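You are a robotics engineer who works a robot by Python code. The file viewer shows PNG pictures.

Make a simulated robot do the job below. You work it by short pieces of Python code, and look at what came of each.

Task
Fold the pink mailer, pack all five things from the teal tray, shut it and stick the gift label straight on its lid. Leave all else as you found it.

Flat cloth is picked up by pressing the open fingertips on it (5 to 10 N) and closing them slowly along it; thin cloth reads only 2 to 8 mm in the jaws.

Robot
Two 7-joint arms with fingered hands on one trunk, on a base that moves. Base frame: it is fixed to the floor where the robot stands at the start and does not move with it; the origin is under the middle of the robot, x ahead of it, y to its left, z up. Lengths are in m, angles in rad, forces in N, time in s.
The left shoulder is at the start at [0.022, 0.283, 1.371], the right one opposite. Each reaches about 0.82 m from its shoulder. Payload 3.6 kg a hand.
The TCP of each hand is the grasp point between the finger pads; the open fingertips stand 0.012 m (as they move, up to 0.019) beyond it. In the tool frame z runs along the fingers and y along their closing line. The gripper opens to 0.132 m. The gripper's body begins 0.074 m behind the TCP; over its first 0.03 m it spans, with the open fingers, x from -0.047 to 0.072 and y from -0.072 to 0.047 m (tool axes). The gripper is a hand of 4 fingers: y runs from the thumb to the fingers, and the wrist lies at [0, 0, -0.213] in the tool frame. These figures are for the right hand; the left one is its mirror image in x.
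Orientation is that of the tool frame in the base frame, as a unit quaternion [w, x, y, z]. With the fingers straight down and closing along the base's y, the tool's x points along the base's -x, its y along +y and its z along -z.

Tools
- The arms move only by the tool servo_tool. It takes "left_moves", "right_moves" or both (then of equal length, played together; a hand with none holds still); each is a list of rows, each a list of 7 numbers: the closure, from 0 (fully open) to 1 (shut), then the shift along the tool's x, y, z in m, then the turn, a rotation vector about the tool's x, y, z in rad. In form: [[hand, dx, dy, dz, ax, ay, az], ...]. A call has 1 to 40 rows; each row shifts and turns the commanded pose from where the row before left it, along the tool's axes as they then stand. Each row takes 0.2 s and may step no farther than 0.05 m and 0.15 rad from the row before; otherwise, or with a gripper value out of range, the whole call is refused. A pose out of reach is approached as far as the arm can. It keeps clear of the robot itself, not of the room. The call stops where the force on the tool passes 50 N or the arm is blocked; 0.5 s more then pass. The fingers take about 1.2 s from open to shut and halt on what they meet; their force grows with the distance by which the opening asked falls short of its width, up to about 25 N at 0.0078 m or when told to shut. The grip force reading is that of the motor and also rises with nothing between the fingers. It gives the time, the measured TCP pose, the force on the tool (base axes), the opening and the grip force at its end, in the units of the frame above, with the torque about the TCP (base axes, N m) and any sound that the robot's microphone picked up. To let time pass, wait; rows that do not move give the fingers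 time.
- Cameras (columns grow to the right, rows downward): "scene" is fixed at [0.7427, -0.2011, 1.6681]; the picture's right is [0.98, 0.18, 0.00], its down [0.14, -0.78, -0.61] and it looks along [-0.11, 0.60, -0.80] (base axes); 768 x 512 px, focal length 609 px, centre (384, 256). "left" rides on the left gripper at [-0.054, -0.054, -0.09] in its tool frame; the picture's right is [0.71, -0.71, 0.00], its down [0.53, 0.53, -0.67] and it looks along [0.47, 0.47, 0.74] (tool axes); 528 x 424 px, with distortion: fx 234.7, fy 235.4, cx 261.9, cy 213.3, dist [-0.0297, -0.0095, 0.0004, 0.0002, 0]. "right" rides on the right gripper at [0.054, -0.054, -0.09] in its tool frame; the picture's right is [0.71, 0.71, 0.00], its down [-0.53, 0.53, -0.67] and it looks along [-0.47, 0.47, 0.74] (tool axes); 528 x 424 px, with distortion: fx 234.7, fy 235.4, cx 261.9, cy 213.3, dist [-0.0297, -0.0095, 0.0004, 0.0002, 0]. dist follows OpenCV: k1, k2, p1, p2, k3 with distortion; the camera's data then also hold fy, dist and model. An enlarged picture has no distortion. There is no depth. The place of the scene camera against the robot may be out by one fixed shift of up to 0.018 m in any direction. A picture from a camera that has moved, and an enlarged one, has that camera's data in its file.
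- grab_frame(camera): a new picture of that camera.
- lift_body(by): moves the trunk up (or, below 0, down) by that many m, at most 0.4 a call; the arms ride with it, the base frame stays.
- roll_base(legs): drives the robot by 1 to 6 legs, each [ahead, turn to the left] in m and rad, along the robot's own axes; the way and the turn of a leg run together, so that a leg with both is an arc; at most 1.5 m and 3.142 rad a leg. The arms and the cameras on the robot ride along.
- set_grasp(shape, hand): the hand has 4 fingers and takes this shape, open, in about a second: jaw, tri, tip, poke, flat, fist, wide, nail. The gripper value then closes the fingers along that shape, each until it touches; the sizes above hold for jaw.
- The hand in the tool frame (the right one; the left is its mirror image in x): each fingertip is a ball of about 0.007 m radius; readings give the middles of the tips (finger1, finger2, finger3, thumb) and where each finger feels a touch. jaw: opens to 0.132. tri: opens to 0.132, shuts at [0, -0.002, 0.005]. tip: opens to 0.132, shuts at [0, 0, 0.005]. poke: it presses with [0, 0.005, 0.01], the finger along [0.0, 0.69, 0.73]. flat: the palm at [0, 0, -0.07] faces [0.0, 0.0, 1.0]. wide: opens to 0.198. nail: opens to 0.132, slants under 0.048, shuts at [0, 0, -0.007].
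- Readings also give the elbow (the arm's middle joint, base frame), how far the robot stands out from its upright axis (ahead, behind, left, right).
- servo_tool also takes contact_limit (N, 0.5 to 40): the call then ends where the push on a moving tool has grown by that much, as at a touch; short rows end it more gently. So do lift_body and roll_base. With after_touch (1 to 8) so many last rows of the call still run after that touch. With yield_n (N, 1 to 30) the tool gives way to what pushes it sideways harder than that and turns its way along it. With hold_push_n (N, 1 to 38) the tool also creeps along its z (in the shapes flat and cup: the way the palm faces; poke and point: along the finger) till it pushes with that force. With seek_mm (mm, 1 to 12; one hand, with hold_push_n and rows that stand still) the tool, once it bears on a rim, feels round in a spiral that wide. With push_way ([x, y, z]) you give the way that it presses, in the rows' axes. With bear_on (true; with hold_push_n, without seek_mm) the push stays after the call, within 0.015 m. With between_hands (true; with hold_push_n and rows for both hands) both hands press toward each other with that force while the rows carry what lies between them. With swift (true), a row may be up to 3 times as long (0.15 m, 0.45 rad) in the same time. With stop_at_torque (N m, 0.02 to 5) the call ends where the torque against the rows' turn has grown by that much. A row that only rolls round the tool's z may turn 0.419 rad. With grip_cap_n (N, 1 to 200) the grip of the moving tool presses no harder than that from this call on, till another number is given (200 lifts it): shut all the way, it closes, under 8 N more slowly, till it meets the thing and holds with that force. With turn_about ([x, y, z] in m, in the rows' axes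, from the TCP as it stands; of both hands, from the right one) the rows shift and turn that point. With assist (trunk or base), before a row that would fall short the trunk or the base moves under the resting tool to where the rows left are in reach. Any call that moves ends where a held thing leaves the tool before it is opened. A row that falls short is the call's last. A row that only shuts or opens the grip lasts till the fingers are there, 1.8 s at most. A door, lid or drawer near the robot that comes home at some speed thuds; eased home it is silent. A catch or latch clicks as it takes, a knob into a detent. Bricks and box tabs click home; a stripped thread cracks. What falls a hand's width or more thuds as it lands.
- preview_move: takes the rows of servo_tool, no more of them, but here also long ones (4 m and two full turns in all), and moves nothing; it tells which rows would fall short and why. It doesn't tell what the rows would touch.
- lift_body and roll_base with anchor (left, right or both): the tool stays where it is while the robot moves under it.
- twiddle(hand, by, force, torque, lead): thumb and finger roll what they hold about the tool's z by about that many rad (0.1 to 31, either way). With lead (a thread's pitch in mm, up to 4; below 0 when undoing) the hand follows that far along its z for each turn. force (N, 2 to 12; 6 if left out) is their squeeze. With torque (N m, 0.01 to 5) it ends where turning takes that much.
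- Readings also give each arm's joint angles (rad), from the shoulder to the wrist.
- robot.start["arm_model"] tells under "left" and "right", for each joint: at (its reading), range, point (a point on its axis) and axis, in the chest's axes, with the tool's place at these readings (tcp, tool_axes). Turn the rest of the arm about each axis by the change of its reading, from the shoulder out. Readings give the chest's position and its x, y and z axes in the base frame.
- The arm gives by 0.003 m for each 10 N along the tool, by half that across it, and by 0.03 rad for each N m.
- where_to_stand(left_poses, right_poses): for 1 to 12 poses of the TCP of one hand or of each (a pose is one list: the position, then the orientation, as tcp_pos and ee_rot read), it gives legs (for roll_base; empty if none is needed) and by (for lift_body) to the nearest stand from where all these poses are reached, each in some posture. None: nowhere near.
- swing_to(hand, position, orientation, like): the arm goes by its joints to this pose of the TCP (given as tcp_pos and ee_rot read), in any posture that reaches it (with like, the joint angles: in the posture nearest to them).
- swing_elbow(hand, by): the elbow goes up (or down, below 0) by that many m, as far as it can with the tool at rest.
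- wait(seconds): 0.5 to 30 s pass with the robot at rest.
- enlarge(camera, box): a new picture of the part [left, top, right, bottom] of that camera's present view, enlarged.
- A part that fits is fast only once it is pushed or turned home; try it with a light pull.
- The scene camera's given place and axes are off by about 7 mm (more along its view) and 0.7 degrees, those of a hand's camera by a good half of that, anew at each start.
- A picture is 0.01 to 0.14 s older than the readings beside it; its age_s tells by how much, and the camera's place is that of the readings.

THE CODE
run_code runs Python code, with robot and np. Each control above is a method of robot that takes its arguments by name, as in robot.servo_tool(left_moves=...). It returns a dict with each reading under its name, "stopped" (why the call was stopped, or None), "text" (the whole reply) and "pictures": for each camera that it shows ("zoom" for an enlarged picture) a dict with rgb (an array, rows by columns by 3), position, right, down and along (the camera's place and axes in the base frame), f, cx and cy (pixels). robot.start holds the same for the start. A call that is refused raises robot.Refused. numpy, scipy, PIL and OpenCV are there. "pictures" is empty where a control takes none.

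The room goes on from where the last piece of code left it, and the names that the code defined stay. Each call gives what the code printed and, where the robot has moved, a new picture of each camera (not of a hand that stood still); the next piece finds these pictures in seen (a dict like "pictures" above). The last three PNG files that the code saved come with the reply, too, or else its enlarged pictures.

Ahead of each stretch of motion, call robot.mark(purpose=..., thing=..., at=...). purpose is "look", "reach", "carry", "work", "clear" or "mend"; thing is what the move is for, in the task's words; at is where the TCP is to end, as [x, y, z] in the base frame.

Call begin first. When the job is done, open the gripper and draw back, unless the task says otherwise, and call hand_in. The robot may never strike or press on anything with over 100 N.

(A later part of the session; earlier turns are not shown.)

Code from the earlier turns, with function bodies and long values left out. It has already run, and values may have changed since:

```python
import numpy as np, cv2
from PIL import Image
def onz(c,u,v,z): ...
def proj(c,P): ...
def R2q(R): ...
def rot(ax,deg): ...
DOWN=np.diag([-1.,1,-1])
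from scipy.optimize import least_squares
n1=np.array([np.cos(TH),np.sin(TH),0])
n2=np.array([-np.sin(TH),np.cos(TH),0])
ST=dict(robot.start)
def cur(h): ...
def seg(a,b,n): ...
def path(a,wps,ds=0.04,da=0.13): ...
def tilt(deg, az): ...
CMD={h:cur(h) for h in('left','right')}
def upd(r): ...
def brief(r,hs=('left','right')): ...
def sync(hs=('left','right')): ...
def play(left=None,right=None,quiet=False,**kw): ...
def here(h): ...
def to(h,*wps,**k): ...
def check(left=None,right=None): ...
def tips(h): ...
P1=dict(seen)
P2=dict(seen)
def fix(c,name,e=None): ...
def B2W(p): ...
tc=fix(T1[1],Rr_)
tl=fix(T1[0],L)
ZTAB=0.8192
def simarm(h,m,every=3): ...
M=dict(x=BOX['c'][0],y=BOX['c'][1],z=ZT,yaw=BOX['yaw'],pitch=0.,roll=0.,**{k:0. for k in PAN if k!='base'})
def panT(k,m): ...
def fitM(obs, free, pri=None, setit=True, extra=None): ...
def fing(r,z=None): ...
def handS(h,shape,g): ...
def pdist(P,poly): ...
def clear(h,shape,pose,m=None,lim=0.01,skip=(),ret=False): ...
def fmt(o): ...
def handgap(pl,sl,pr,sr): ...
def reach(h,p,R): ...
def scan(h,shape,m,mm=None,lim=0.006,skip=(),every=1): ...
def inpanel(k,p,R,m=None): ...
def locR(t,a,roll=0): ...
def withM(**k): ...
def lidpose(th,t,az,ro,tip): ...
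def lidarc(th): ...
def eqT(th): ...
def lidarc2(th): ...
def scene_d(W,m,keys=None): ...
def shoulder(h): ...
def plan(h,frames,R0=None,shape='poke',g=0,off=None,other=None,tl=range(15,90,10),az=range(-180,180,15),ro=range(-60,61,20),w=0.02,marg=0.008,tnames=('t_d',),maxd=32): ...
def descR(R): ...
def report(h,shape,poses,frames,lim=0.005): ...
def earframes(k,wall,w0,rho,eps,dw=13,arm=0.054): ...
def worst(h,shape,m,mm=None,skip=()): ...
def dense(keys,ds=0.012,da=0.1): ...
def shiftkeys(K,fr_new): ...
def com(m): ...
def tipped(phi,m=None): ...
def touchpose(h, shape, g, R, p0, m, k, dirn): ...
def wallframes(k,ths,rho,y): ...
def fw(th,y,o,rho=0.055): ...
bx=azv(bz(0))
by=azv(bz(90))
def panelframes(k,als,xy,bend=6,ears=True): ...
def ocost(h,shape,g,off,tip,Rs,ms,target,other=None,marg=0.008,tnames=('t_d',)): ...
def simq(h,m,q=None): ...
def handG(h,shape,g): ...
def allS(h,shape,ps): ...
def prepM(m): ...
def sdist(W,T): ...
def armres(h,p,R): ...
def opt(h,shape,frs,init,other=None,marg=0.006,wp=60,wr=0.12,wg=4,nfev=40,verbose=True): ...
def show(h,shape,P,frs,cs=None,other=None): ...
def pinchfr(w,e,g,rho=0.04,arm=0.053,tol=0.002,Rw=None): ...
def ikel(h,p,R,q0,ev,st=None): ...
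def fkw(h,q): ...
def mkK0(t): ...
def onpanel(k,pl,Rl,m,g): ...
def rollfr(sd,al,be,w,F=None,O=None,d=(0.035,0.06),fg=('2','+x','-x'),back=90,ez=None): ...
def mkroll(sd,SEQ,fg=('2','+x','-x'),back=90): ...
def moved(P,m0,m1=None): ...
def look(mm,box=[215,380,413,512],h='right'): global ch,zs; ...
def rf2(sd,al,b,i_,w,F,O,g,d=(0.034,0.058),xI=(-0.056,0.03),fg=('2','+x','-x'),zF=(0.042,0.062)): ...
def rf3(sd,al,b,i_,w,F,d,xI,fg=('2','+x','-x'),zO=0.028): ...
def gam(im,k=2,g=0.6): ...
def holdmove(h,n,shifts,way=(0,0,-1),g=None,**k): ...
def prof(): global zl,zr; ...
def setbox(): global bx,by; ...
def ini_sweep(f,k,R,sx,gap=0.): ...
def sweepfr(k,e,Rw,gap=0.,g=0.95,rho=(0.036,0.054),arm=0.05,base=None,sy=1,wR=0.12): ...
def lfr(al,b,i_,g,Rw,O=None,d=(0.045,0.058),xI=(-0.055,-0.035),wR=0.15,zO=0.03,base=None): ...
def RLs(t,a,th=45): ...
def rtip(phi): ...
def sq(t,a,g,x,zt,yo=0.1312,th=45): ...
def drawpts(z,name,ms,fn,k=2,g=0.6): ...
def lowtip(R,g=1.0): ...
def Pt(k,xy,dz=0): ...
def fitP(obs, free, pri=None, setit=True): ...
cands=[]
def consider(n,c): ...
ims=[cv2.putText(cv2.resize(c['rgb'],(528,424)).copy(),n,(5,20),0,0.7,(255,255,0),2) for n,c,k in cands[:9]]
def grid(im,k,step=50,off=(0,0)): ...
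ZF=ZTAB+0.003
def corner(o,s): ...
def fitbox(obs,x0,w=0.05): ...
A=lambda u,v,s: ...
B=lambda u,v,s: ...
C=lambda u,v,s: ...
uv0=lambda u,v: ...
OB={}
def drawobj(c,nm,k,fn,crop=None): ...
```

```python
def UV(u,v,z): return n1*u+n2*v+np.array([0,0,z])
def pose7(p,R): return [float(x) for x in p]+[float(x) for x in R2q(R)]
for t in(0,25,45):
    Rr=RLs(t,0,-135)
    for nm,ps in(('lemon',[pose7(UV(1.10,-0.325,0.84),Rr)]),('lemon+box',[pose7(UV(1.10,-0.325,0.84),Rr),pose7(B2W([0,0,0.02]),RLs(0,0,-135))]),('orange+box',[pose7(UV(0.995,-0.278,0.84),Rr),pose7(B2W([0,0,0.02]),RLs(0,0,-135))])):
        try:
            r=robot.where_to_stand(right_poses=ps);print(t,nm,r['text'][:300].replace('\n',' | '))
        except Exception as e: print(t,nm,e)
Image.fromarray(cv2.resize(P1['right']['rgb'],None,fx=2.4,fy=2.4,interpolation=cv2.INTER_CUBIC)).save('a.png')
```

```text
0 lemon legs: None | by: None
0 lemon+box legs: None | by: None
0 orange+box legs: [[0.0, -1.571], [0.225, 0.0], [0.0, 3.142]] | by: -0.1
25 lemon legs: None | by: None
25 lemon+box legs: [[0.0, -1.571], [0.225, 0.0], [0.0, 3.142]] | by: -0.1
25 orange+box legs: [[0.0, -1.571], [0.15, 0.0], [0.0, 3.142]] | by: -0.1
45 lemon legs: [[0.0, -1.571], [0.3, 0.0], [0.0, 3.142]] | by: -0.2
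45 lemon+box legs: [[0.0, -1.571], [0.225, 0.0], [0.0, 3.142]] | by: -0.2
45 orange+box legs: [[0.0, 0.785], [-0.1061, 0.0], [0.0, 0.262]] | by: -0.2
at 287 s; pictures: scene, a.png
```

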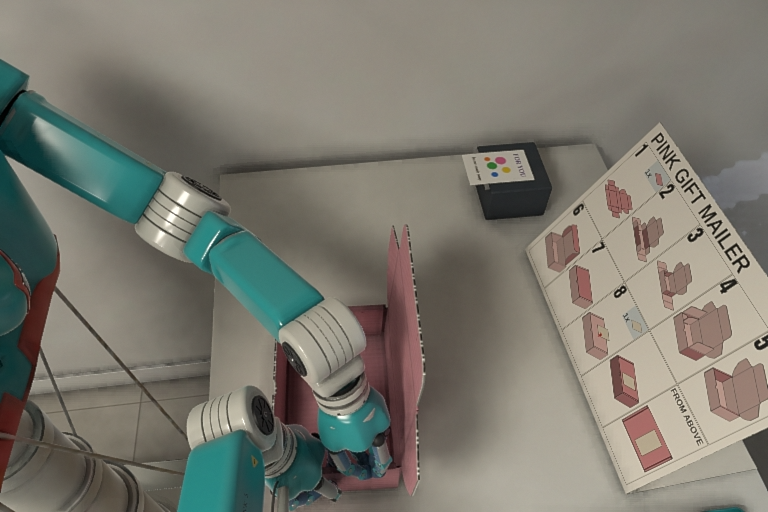

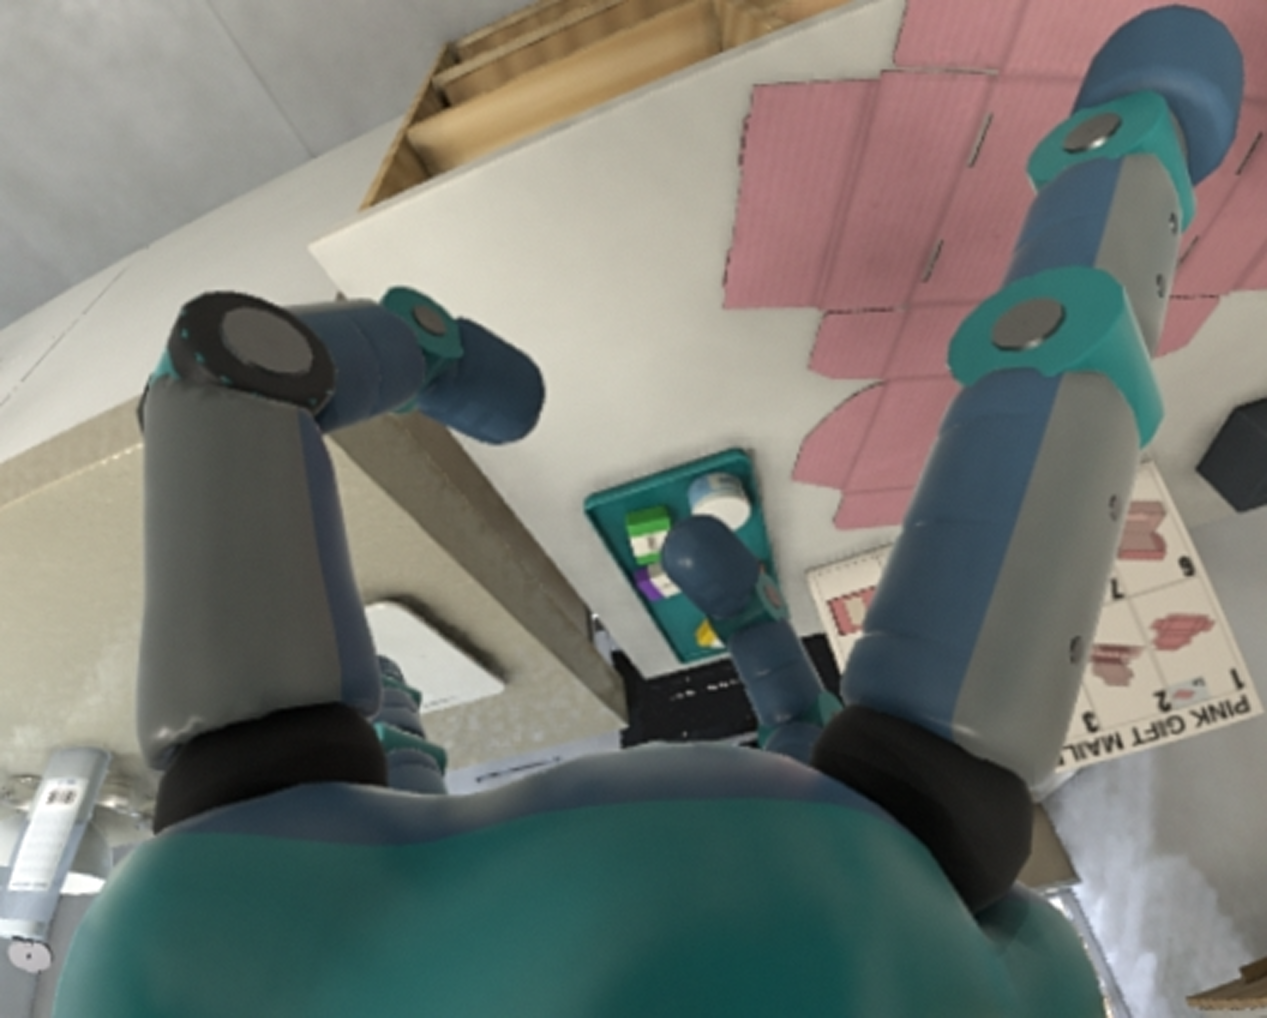

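```python
pr0,Rr0=cur('right');pl0,Rl0=cur('left')
M['y']+=0.003;setbox()
r0=(pr0-np.array([0,0,0.014]),CMD['right'][1],1.0);l0=(pl0-np.array([0,0,0.015])+by*0.004,CMD['left'][1],1.0)
def RUV(t,a,th): return tilt(t,a+16.7)@rot('z',a+16.7-90+th-a-180)@DOWN   # azimuths in the table frame
print(descR(RUV(10,0,-135)))
RT=RUV(12,0,-135)
wl=[(pl0+[0,0,0.01],Rl0,1.0),(B2W([0.035,-0.04,0.112]),RLs(24,-52,45),1.0),(B2W([0.0,0.09,0.13]),RLs(32,-30,45),0.8),(B2W([-0.01,0.2,0.14]),RLs(36,-15,45),0.65)]
mL=path(l0,wl,0.032,0.13)
wr=[(pr0-[0,0,0.007],Rr0,1.0),(pr0,Rr0,1.0),(pr0,Rr0,0.72),(pr0,Rr0,0.72),(pr0+[0,0,0.062],Rr0,0.72),(UV(0.64,-0.25,0.935),RUV(16,0,-80),0.7),(UV(0.715,-0.345,0.905),RT,0.68)]
mR=wr[:4]+path(wr[3],wr[4:],0.032,0.14)
print(len(mL),len(mR));scan('right','jaw',mR[2:],M,0.006);print('L');scan('left','jaw',mL,M,0.006)
print([float(handgap(a,'jaw',b,'jaw')[0]) for a,b in zip(mL,mR)])
simarm('right',mR+seg(mR[-1],(UV(0.745,-0.345,0.836),RT,0.68),3)+seg((UV(0.745,-0.345,0.836),RT,0.68),(UV(0.41,-0.345,0.836),RT,0.68),9),3);simarm('left',mL,3)
```

```text
(10, 2, 45)
13 18
0 2_p/front:4 t_d/oR:6 +x_d/oR:6
1 2_p/front:4 t_d/oR:6 +x_d/oR:6
2 t_d/oR:6 t_d/bR:6 +x_d/oR:6
L
[0.015, 0.012, 0.015, 0.029, 0.04, 0.062, 0.106, 0.142, 0.183, 0.226, 0.271, 0.311, 0.351]
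0 [ 1.23  0.61 -1.59  1.85  0.84 -1.25 -0.66] e0.0002 elbow u0.503 v-0.420 z1.155
3 [ 1.24  0.62 -1.59  1.86  0.86 -1.26 -0.66] e0.0001 elbow u0.503 v-0.421 z1.160
6 [ 1.32  0.74 -1.49  1.97  1.01 -1.33 -0.62] e0.0000 elbow u0.501 v-0.447 z1.198
9 [ 1.26  0.9  -1.41  1.96  1.1  -1.3  -0.47] e0.0000 elbow u0.476 v-0.494 z1.202
12 [ 1.19  0.97 -1.35  1.85  1.16 -1.26 -0.28] e0.0000 elbow u0.459 v-0.516 z1.196
15 [ 1.14  0.98 -1.29  1.67  1.22 -1.23 -0.08] e0.0000 elbow u0.453 v-0.523 z1.186
18 [ 1.09  0.92 -1.27  1.45  1.25 -1.17  0.01] e0.0000 elbow u0.456 v-0.512 z1.165
21 [ 1.02  0.9  -1.31  1.45  1.18 -1.1   0.05] e0.0000 elbow u0.449 v-0.513 z1.143
24 [ 0.9   1.11 -1.34  1.94  0.99 -1.13  0.36] e0.0000 elbow u0.400 v-0.566 z1.153
27 [ 0.75  1.25 -1.39  2.32  0.75 -1.19  0.62] e0.0000 elbow u0.352 v-0.597 z1.155
29 [-0.31  0.48 -0.25  2.48  0.32 -1.82 -0.33] e0.0002 elbow u0.121 v-0.464 z0.946
0 [ 1.02 -0.1  -0.68  1.1   0.64 -1.46 -1.41] e0.0001 elbow u0.464 v0.140 z1.065
3 [ 0.86  0.1  -0.65  1.47  0.66 -1.57 -1.4 ] e0.0000 elbow u0.457 v0.212 z1.032
6 [ 0.71  0.3  -0.64  1.83  0.6  -1.62 -1.37] e0.0000 elbow u0.430 v0.284 z1.007
9 [ 0.57  0.5  -0.58  2.07  0.57 -1.62 -1.4 ] e0.0000 elbow u0.396 v0.351 z1.000
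12 [ 0.45  0.69 -0.49  2.21  0.57 -1.57 -1.47] e0.0000 elbow u0.358 v0.411 z1.011
at 287 s; pictures: none, as the robot has not moved
```

```python
RT=RUV(6,0,-135)
wl=[(pl0+[0,0,0.01],Rl0,1.0),(B2W([0.035,-0.04,0.112]),RLs(24,-52,45),1.0),(B2W([0.0,0.12,0.125]),RLs(32,-25,45),0.8)]
mL=path(l0,wl,0.03,0.13)
wr[-2]=(UV(0.64,-0.25,0.935),RUV(14,0,-80),0.7);wr[-1]=(UV(0.725,-0.345,0.895),RT,0.68)
wr[4]=(pr0+[0,0,0.062]+bx*0.003,Rr0,0.72)
mR=wr[:4]+path(wr[3],wr[4:],0.032,0.14)
CMD['right']=r0[:2];CMD['left']=l0[:2]
robot.mark(purpose='reach',thing='teal tray (near rim, to slide it within reach)',at=[float(x) for x in wr[-1][0]])
if check(left=mL,right=mR): play(left=mL,right=mR)
sync()
cT1=robot.grab_frame(camera='right')['pictures']['right'];drawobj(cT1,'right',2,'a.png')
zT1=robot.enlarge(camera='right',box=[120,130,400,330])['pictures']['zoom'];drawobj(zT1,'right',2,'b.png')
```

```text
PREVIEW: every row is in reach
t 291.0 stopped: None
left p [0.5914, 0.2641, 0.944] F [-0.8, 0.8, 0.1] T [0.02, 0.02, -0.01] gap 0.0267 ff 0.0 q [0.592, 0.496, -0.597, 2.068, 0.574, -1.656, -1.382] elbow [0.2873 0.4515 1.0034] v=0.350
right p [0.7954, -0.1255, 0.8896] F [0.7, 0.1, -0.6] T [-0.02, 0.0, 0.02] gap 0.0416 ff 0.1 q [1.148, 0.906, -1.278, 1.377, 1.381, -1.276, -0.075] elbow [ 0.5967 -0.3492  1.1702] v=-0.506
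  > left joints allow a turn about the tool's z of: [3.491, -2.094]
  > right joints allow a turn about the tool's z of: [3.142, -2.793]
at 291 s; pictures: scene, right, left, a.png, b.png
```

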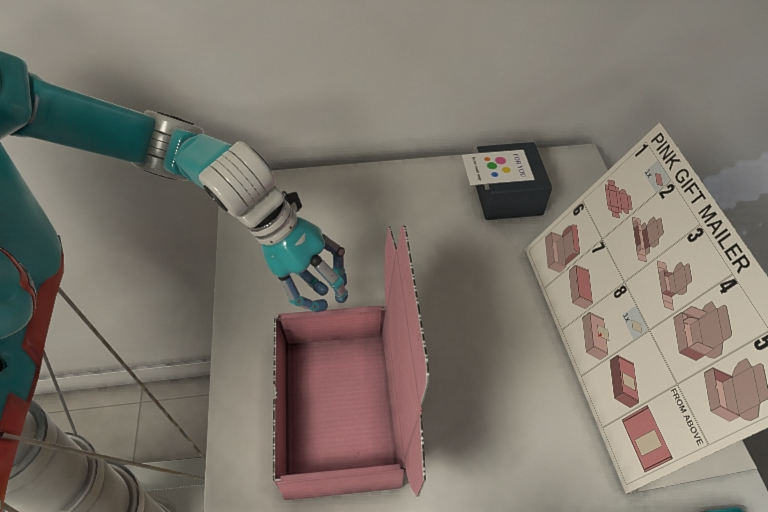

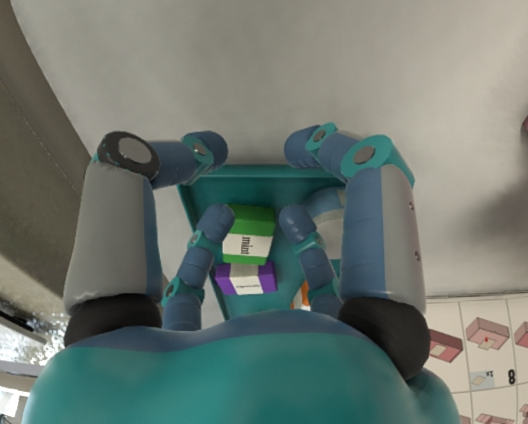

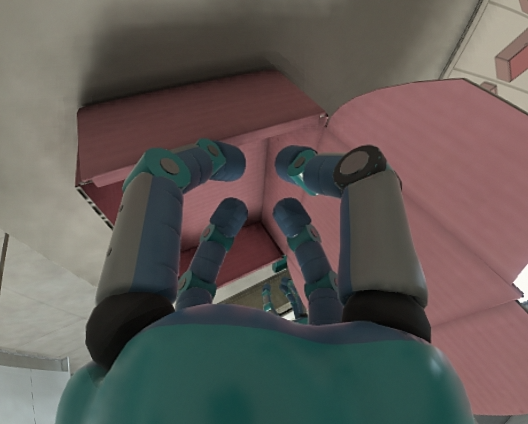

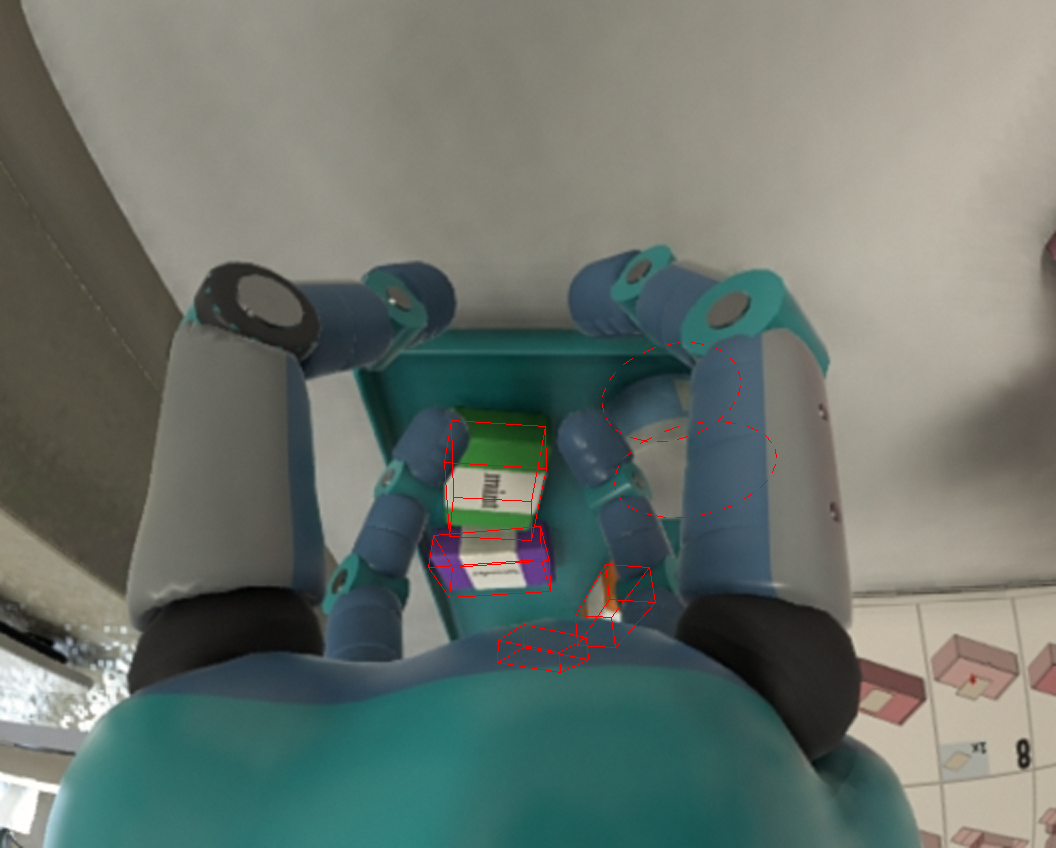

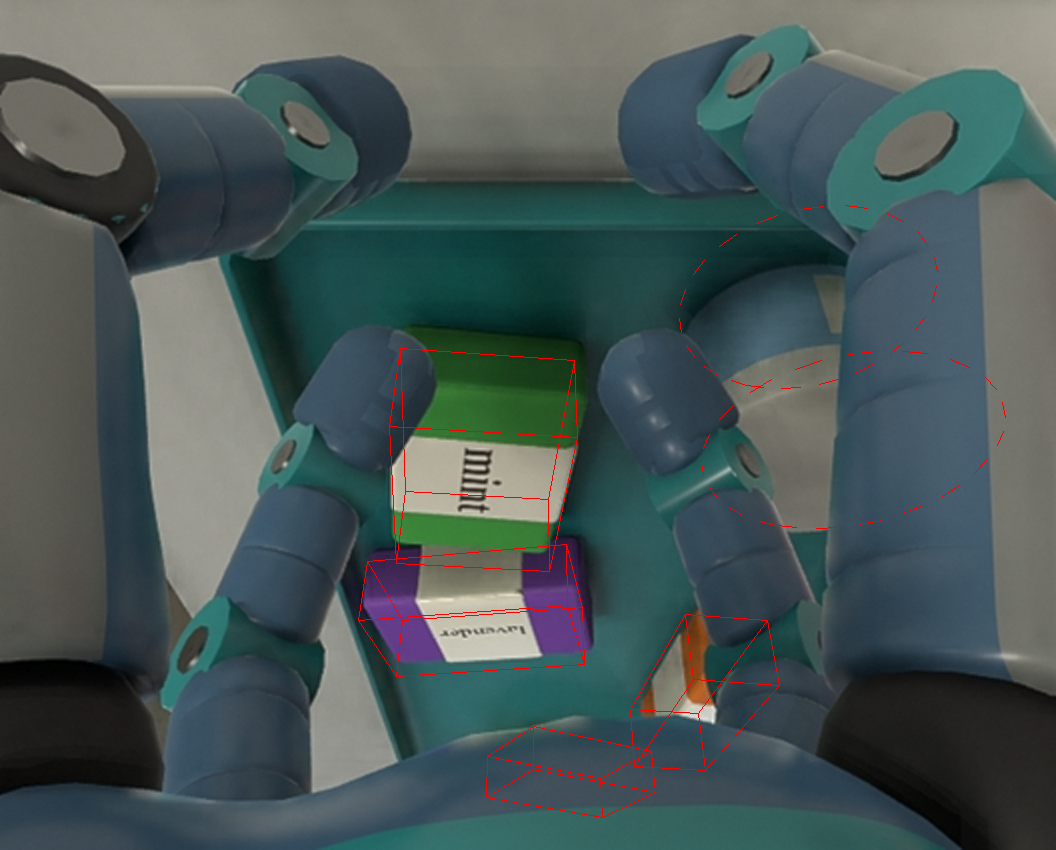

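```python
cz=fix(zT1,'right')
def uvz(P): return np.round([P@n1,P@n2,P[2]],4)
for u,v in((410,182),(620,182)): print('bottom',uvz(onz(cz,u/2,v/2,ZTAB)))
for z in(0.831,0.834,0.837):
    print(z,[uvz(onz(cz,u/2,v/2,z))[:2] for u,v in((310,222),(800,222),(310,230),(800,230),(220,258),(400,755))])
c2=fix(tc,'right');print('tc',[uvz(onz(c2,u/2,v/2,0.834))[:2] for u,v in((166,292),(200,272),(670,122),(708,125),(475,783),(795,530))])
Image.fromarray(gam(robot.enlarge(camera='right',box=[160,145,360,215])['pictures']['zoom']['rgb'],2.5,0.6)).save('a.png')
look(M,[240,215,450,512],'left');Image.fromarray(gam(robot.enlarge(camera='scene',box=[680,480,768,512])['pictures']['zoom']['rgb'],1,0.7)).save('c.png')
sT0=robot.enlarge(camera='scene',box=[680,480,768,512])['pictures']['zoom']
```

```text
bottom [ 0.754  -0.3727  0.8192]
bottom [ 0.7534 -0.3277  0.8192]
0.831 [array([ 0.7558, -0.3923]), array([ 0.7544, -0.2913]), array([ 0.7579, -0.3927]), array([ 0.7565, -0.2908]), array([ 0.7658, -0.4134]), array([ 1.0771, -0.4071])]
0.834 [array([ 0.7534, -0.3914]), array([ 0.752 , -0.2925]), array([ 0.7555, -0.3917]), array([ 0.7541, -0.292 ]), array([ 0.7632, -0.412 ]), array([ 1.068 , -0.4058])]
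0.837 [array([ 0.751 , -0.3904]), array([ 0.7497, -0.2936]), array([ 0.753 , -0.3908]), array([ 0.7517, -0.2932]), array([ 0.7606, -0.4106]), array([ 1.0588, -0.4045])]
tc [array([ 0.7709, -0.4078]), array([ 0.7667, -0.3949]), array([ 0.7646, -0.245 ]), array([ 0.7709, -0.2342]), array([ 1.1743, -0.401 ]), array([ 1.0199, -0.2307])]
at 291 s; pictures: a.png, b.png, c.png
```

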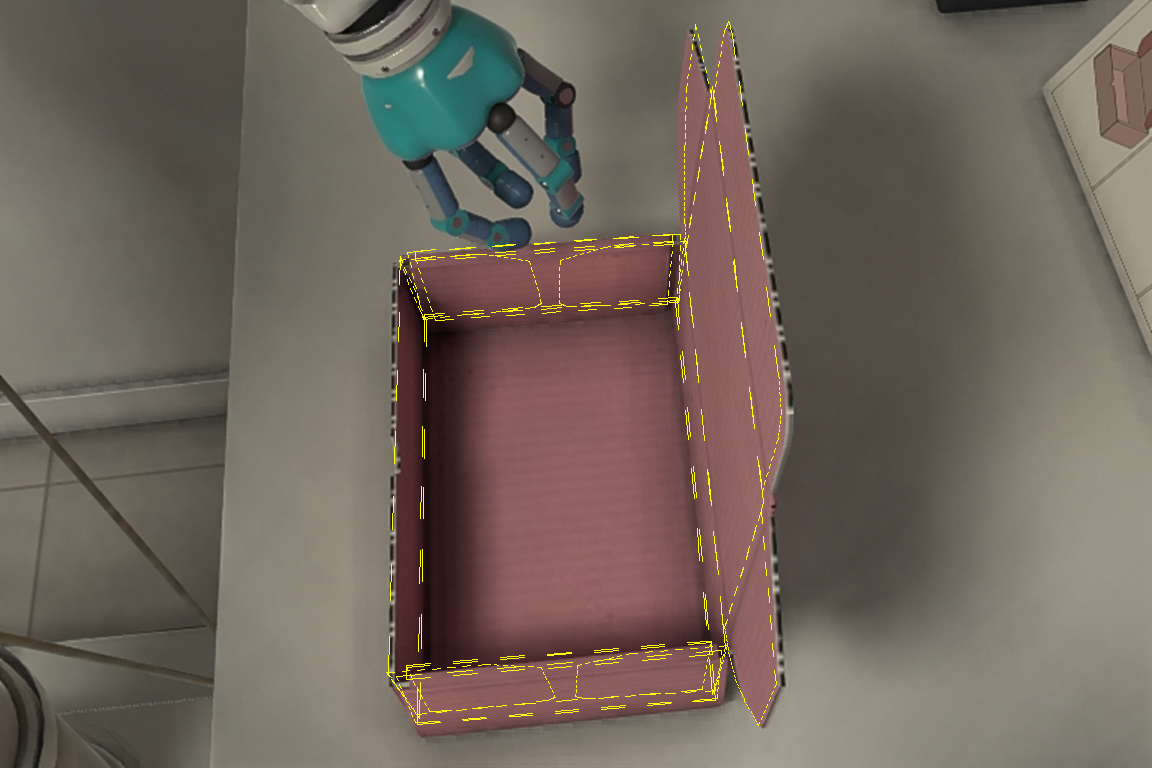

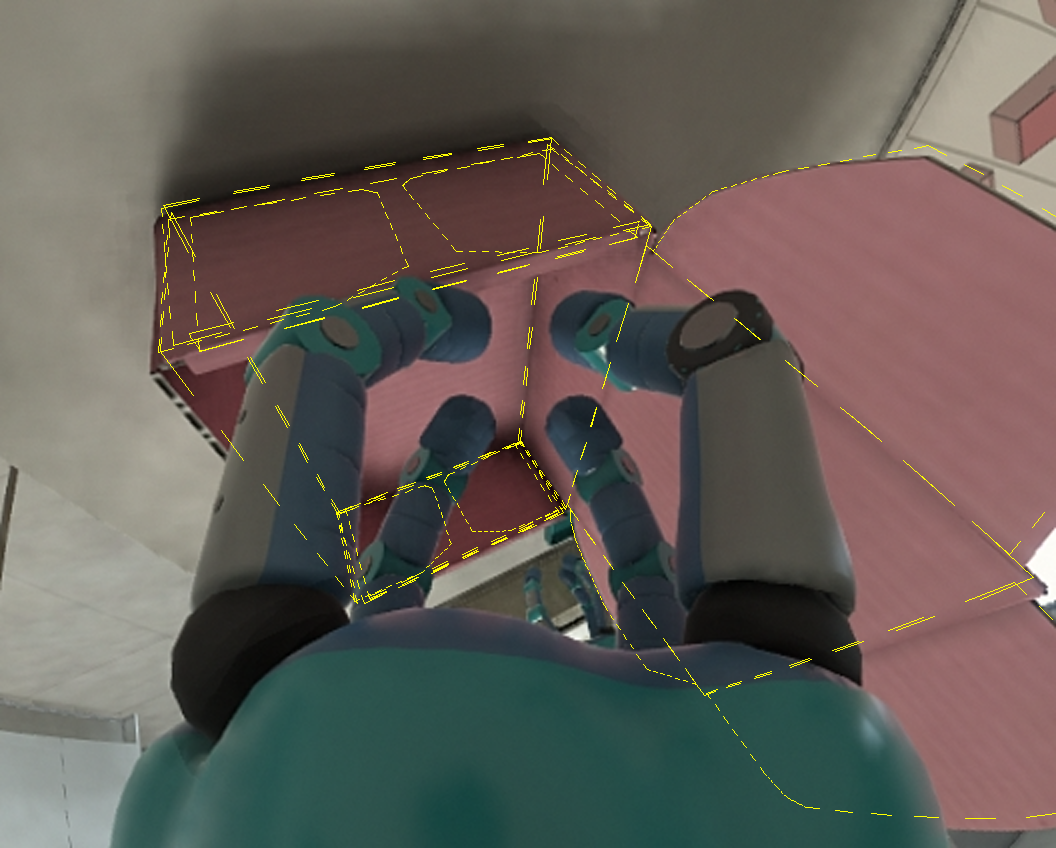

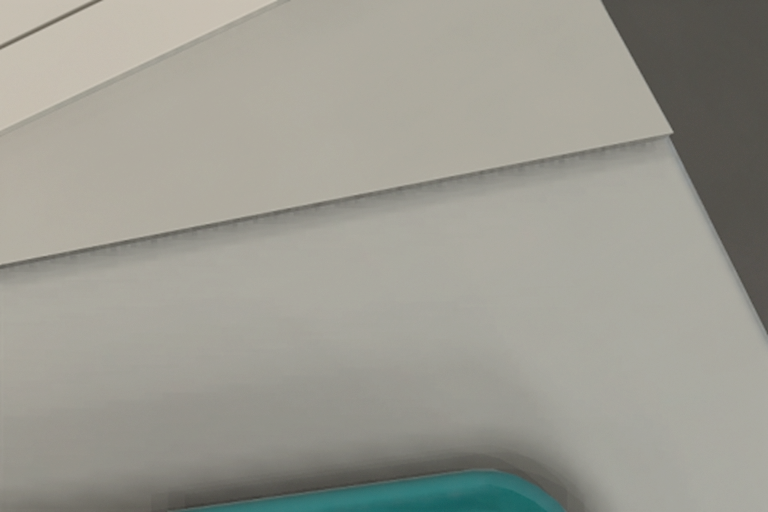

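```python
RH=RUV(0,0,-135);gH=0.57;hw=(0.073-0.066*gH)/2**0.5;print(hw)
uH=0.756+0.0125-hw
wr=[(UV(uH,-0.36,0.875),RH,gH),(UV(uH,-0.36,0.8395),RH,gH)]
mR=to('right',*wr,ds=0.02)
pW=B2W([-0.02,0.215,0.135]);RW=RLs(36,-18,45);qW,e,el=ikel('left',pW,RW,np.array(ST['left_joint angles']),0.34);print(np.round(qW,2),e,el@n2,(pW-0.213*RW[:,2])@n2)
robot.mark(purpose='clear',thing='pink mailer (left hand makes room for packing)',at=[float(x) for x in pW])
r=upd(robot.swing_to(hand='left',position=[float(x) for x in pW],orientation=[float(x) for x in R2q(RW)],like=[float(x) for x in qW]));sync(('left',));brief(r,('left',))
robot.mark(purpose='reach',thing='teal tray (hook its near rim)',at=[float(x) for x in wr[-1][0]])
if check(right=mR):
    play(right=mR,quiet=True);print(ST['stopped'])
    r=play(right=to('right',(UV(uH,-0.36,0.8305),RH,gH),ds=0.003),contact_limit=2.5)
    print([uvz(t) for t in tips('right')])
zT2=robot.enlarge(camera='right',box=[120,130,400,330])['pictures']['zoom'];Image.fromarray(gam(zT2['rgb'],2,0.7)).save('a.png')
```

```text
0.025017437918380046
[ 0.26  0.37 -0.19  2.26  0.43 -1.74 -1.84] 1.7609783137636576e-13 0.34000000000000014 0.22247753840983164
t 292.1 stopped: None
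left p [0.5459, 0.3535, 0.956] F [0.6, -0.6, 0.5] T [-0.01, 0.0, 0.03] gap 0.0268 ff 0.0 q [0.332, 0.625, -0.333, 2.262, 0.574, -1.607, -1.602] elbow [0.2019 0.4815 0.9834] v=0.403
PREVIEW: every row is in reach
None
t 294.4 stopped: stopped in row 3 (right hand): the force on the tool changed by as much as was asked; the commanded pose now lies on the row's line, as far along as the tool got
left p [0.5461, 0.3531, 0.9558] F [0.5, 0.0, -0.4] T [-0.05, -0.03, 0.0] gap 0.0268 ff 0.1 q [0.333, 0.625, -0.335, 2.26, 0.574, -1.607, -1.6] elbow [0.2019 0.4815 0.9834] v=0.403
right p [0.814, -0.1303, 0.8371] F [-0.3, -0.4, 0.1] T [0.06, 0.01, -0.01] gap 0.057 ff 0.1 q [1.114, 0.744, -1.276, 1.037, 1.431, -1.267, -0.279] elbow [ 0.5998 -0.3107  1.1405] v=-0.470
  > right joints allow a turn about the tool's z of: [3.316, -2.618]
  > stopped in row 3 (right hand): the force on the tool changed by as much as was asked; the commanded pose now lies on the row's line, as far along as the tool got
[array([ 0.7168, -0.334 ,  0.8324]), array([ 0.7671, -0.3349,  0.8329]), array([ 0.7663, -0.3839,  0.8322]), array([ 0.7184, -0.3833,  0.8321])]
at 294 s; pictures: scene, right, left, a.png
```

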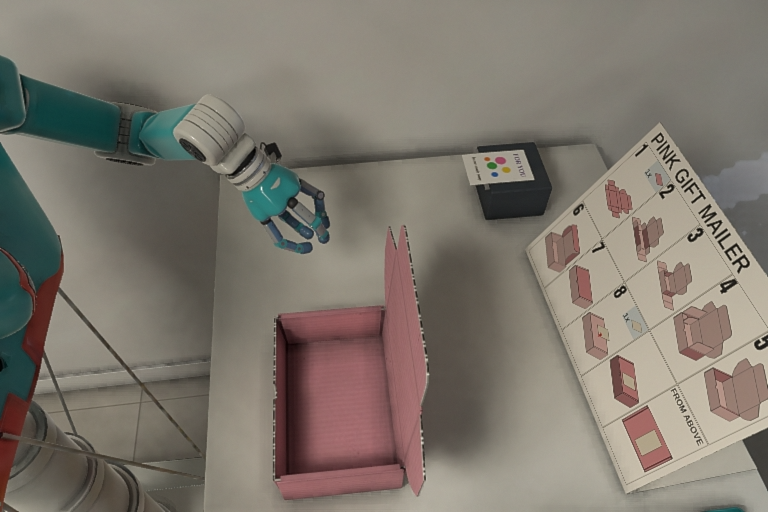

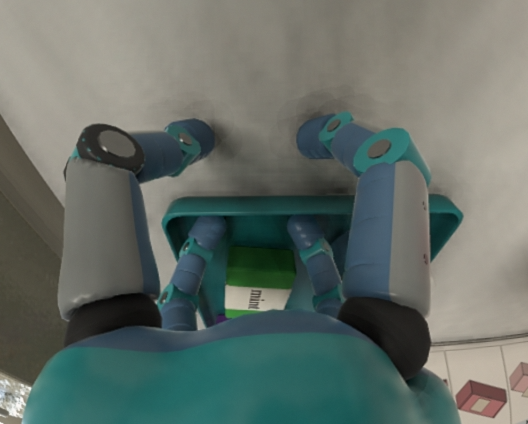

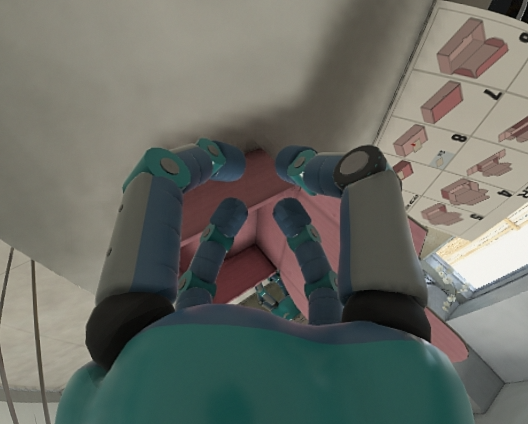

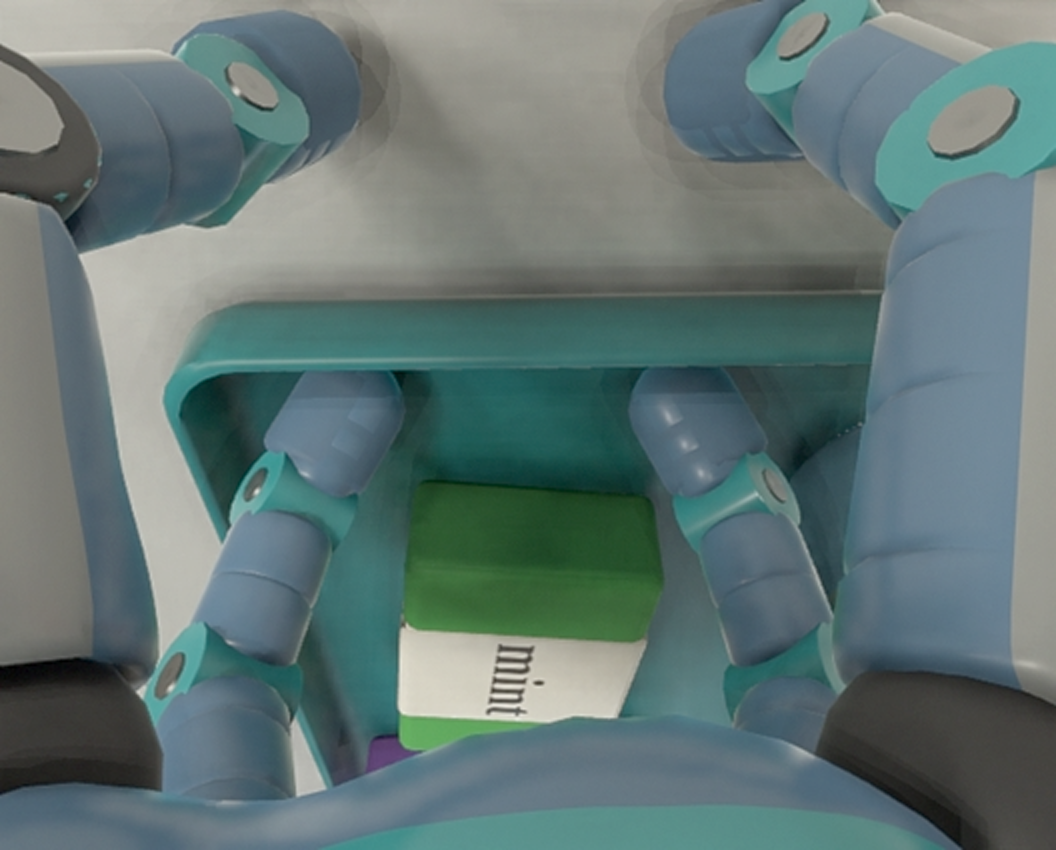

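```python
cz2=fix(zT2,'right');print(uvz(onz(cz2,520/2,298/2,ZTAB)))
for z in(0.831,0.834,0.837,0.84):
    print(z,uvz(onz(cz2,520/2,353/2,z))[:2],uvz(onz(cz2,520/2,368/2,z))[:2],'| 1:',uvz(onz(cz,520/2,222/2,z))[:2],uvz(onz(cz,520/2,230/2,z))[:2])
```

```text
[ 0.7538 -0.3592  0.8192]
0.831 [ 0.7549 -0.3591] [ 0.758  -0.3591] | 1: [ 0.7552 -0.349 ] [ 0.7573 -0.349 ]
0.834 [ 0.7522 -0.3591] [ 0.7552 -0.3591] | 1: [ 0.7528 -0.3489] [ 0.7549 -0.3489]
0.837 [ 0.7496 -0.359 ] [ 0.7524 -0.359 ] | 1: [ 0.7504 -0.3489] [ 0.7524 -0.3489]
0.84 [ 0.7469 -0.359 ] [ 0.7496 -0.359 ] | 1: [ 0.7481 -0.3488] [ 0.75   -0.3488]
at 294 s; pictures: none, as the robot has not moved
```

```python
pH0=CMD['right'][0].copy();pH0[2]=0.8363
pe=pH0-n1*0.315
robot.mark(purpose='work',thing='teal tray (slide it within reach)',at=[float(x) for x in pe])
r=play(right=to('right',(pH0-n1*0.02,RH,gH),ds=0.005),contact_limit=12)
zT3=robot.enlarge(camera='right',box=[120,130,400,330])['pictures']['zoom'];Image.fromarray(gam(zT3['rgb'],2,0.7)).save('a.png')
mR=path(here('right'),[(pe,RH,gH)],0.02);simarm('right',mR,4);check(right=mR)
```

```text
t 296.0 stopped: None
left p [0.5462, 0.3532, 0.9558] F [0.3, 0.3, 0.1] T [0.0, -0.02, -0.01] gap 0.0268 ff 0.1 q [0.333, 0.625, -0.335, 2.26, 0.572, -1.607, -1.6] elbow [0.2019 0.4815 0.9834] v=0.403
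right p [0.7984, -0.1347, 0.8379] F [3.4, 0.6, 3.9] T [0.09, -0.08, -0.02] gap 0.0571 ff 0.1 q [1.093, 0.791, -1.279, 1.148, 1.412, -1.272, -0.225] elbow [ 0.5982 -0.3219  1.1421] v=-0.480
  > right_touch: [-, [0.0014, 0.035, 0.0114], [-0.0325, -0.0022, 0.0076], -]
  > right joints allow a turn about the tool's z of: [3.316, -2.793]
0 [ 1.05  0.85 -1.29  1.29  1.39 -1.26 -0.14] e0.0000 elbow u0.468 v-0.499 z1.143
4 [ 0.97  1.04 -1.31  1.69  1.31 -1.23  0.09] e0.0000 elbow u0.430 v-0.547 z1.153
8 [ 0.88  1.18 -1.33  2.01  1.19 -1.21  0.28] e0.0000 elbow u0.394 v-0.578 z1.161
12 [ 0.78  1.29 -1.37  2.27  1.04 -1.2   0.46] e0.0000 elbow u0.359 v-0.600 z1.167
14 [ 0.72  1.33 -1.39  2.39  0.94 -1.21  0.55] e0.0000 elbow u0.342 v-0.609 z1.167
PREVIEW: every row is in reach
at 296 s; pictures: scene, right, a.png
```

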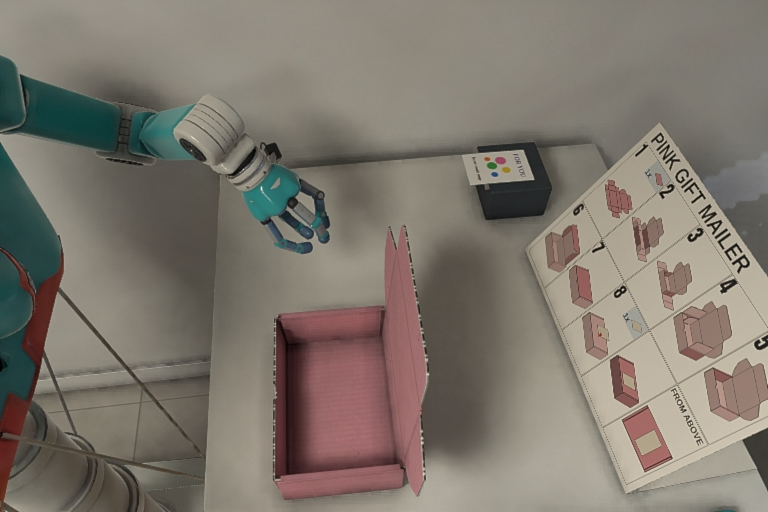

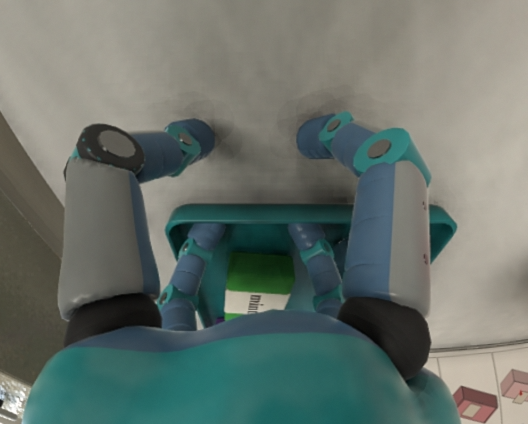

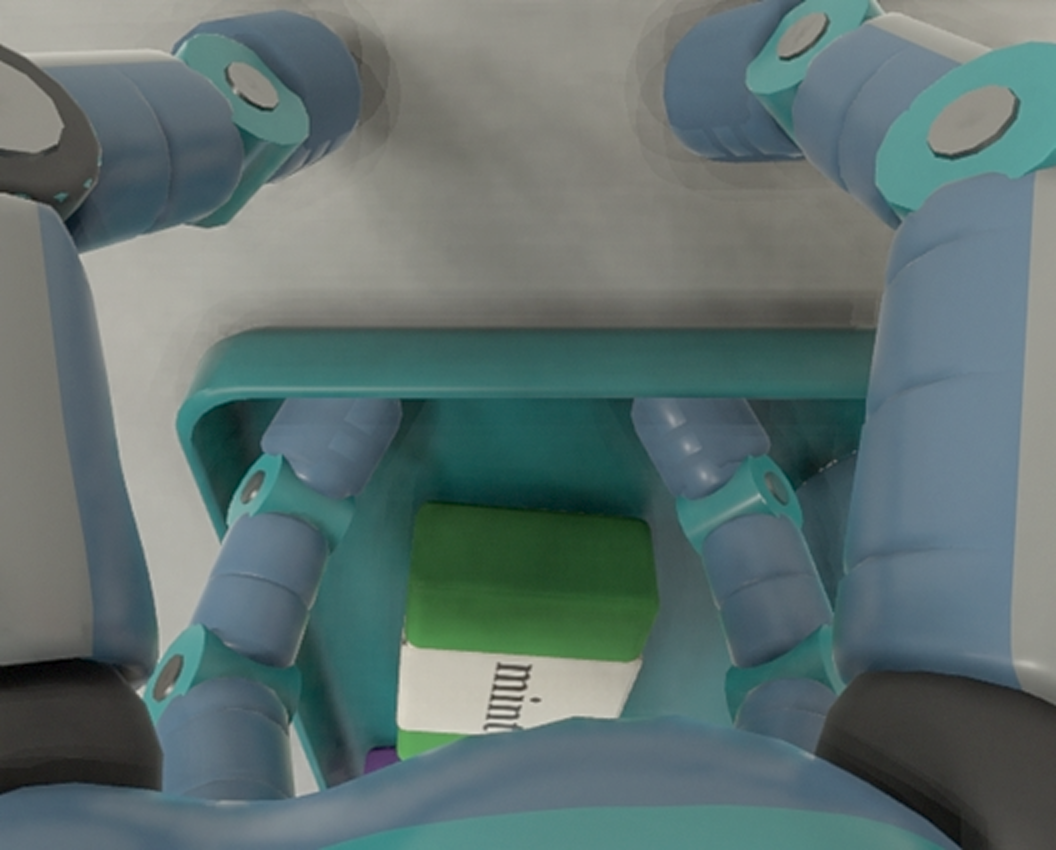

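```python
p0=CMD['right'][0];n=17
mR=[(p0+(pe-p0)*(0.5-0.5*np.cos(np.pi*(i+1)/n))*0.5+(pe-p0)*(i+1)/n*0.5,RH,gH) for i in range(n)]
play(right=mR)
cT4=robot.grab_frame(camera='right')['pictures']['right']
zT4=robot.enlarge(camera='right',box=[120,130,480,330])['pictures']['zoom'];Image.fromarray(gam(zT4['rgb'],2,0.7)).save('a.png')
print([uvz(t) for t in tips('right')])
```

```text
t 299.9 stopped: None
left p [0.5462, 0.3531, 0.9559] F [0.3, 0.1, -0.3] T [0.03, 0.0, -0.02] gap 0.0268 ff 0.1 q [0.335, 0.625, -0.333, 2.262, 0.576, -1.611, -1.599] elbow [0.2047 0.4835 0.9817] v=0.404
right p [0.5149, -0.2213, 0.8394] F [2.0, 0.8, 0.4] T [-0.02, -0.04, -0.05] gap 0.056 ff 0.1 q [0.723, 1.335, -1.363, 2.395, 0.965, -1.225, 0.531] elbow [ 0.5002 -0.4878  1.1685] v=-0.611
  > right_touch: [-, [0.0043, 0.0309, 0.006], -, -]
  > right joints allow a turn about the tool's z of: [3.142, -4.189]
[array([ 0.4039, -0.3354,  0.835 ]), array([ 0.4552, -0.3352,  0.833 ]), array([ 0.4545, -0.3846,  0.8331]), array([ 0.4058, -0.3847,  0.8349])]
at 300 s; pictures: scene, right, a.png
```

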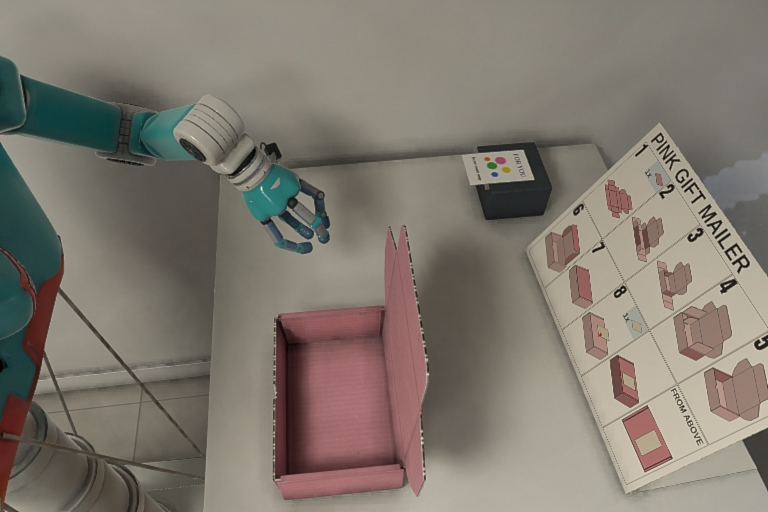

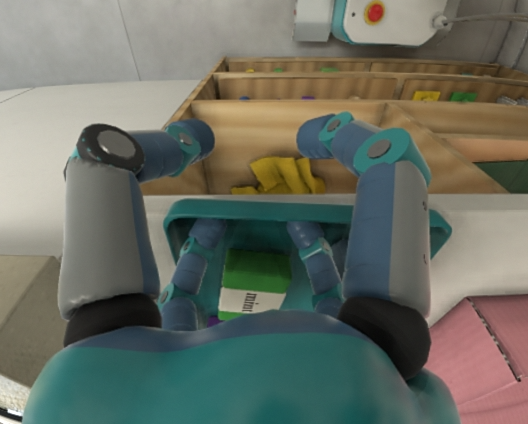

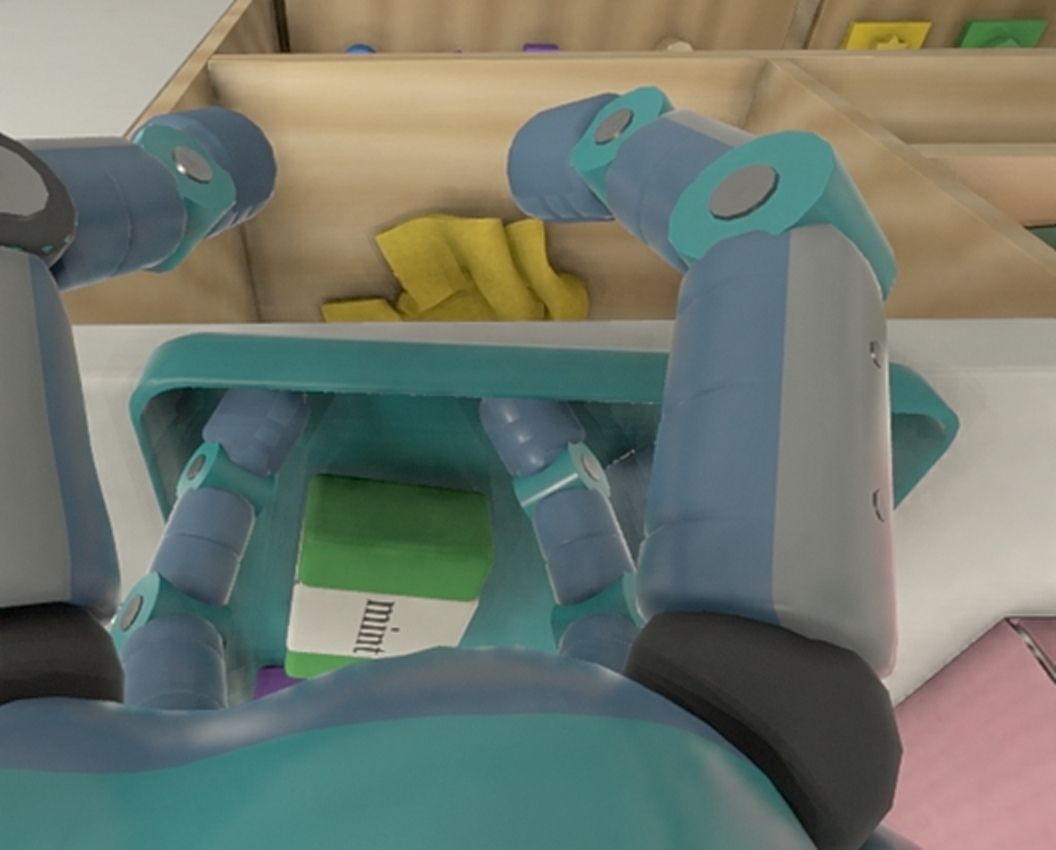

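```python
p0=CMD['right'][0]
wr=[(p0+n1*0.003+[0,0,0.03],RH,gH),(UV(0.455,-0.335,0.905),RH,0.45),(UV(0.48,-0.305,0.925),RH,0.3)]
mR=to('right',*wr,ds=0.025)
robot.mark(purpose='reach',thing='scrub jar',at=[float(x) for x in wr[-1][0]])
if check(right=mR): play(right=mR)
cT5=robot.grab_frame(camera='right')['pictures']['right']
zT5=robot.enlarge(camera='right',box=[140,120,390,320])['pictures']['zoom'];Image.fromarray(gam(zT5['rgb'],2.5,0.8)).save('a.png')
```

```text
PREVIEW: every row is in reach
t 301.7 stopped: None
left p [0.5456, 0.352, 0.9562] F [0.1, 0.5, -0.5] T [-0.05, 0.03, 0.0] gap 0.0268 ff 0.0 q [0.332, 0.625, -0.337, 2.26, 0.572, -1.606, -1.6] elbow [0.201  0.4783 0.9829] v=0.400
right p [0.5507, -0.1551, 0.9265] F [-0.4, -0.2, 0.5] T [0.0, 0.01, 0.01] gap 0.0903 ff 0.0 q [1.005, 1.216, -1.25, 2.375, 1.293, -1.419, 0.588] elbow [ 0.5515 -0.439   1.193 ] v=-0.579
  > right joints allow a turn about the tool's z of: [2.443, -3.665]
at 302 s; pictures: scene, right, a.png
```

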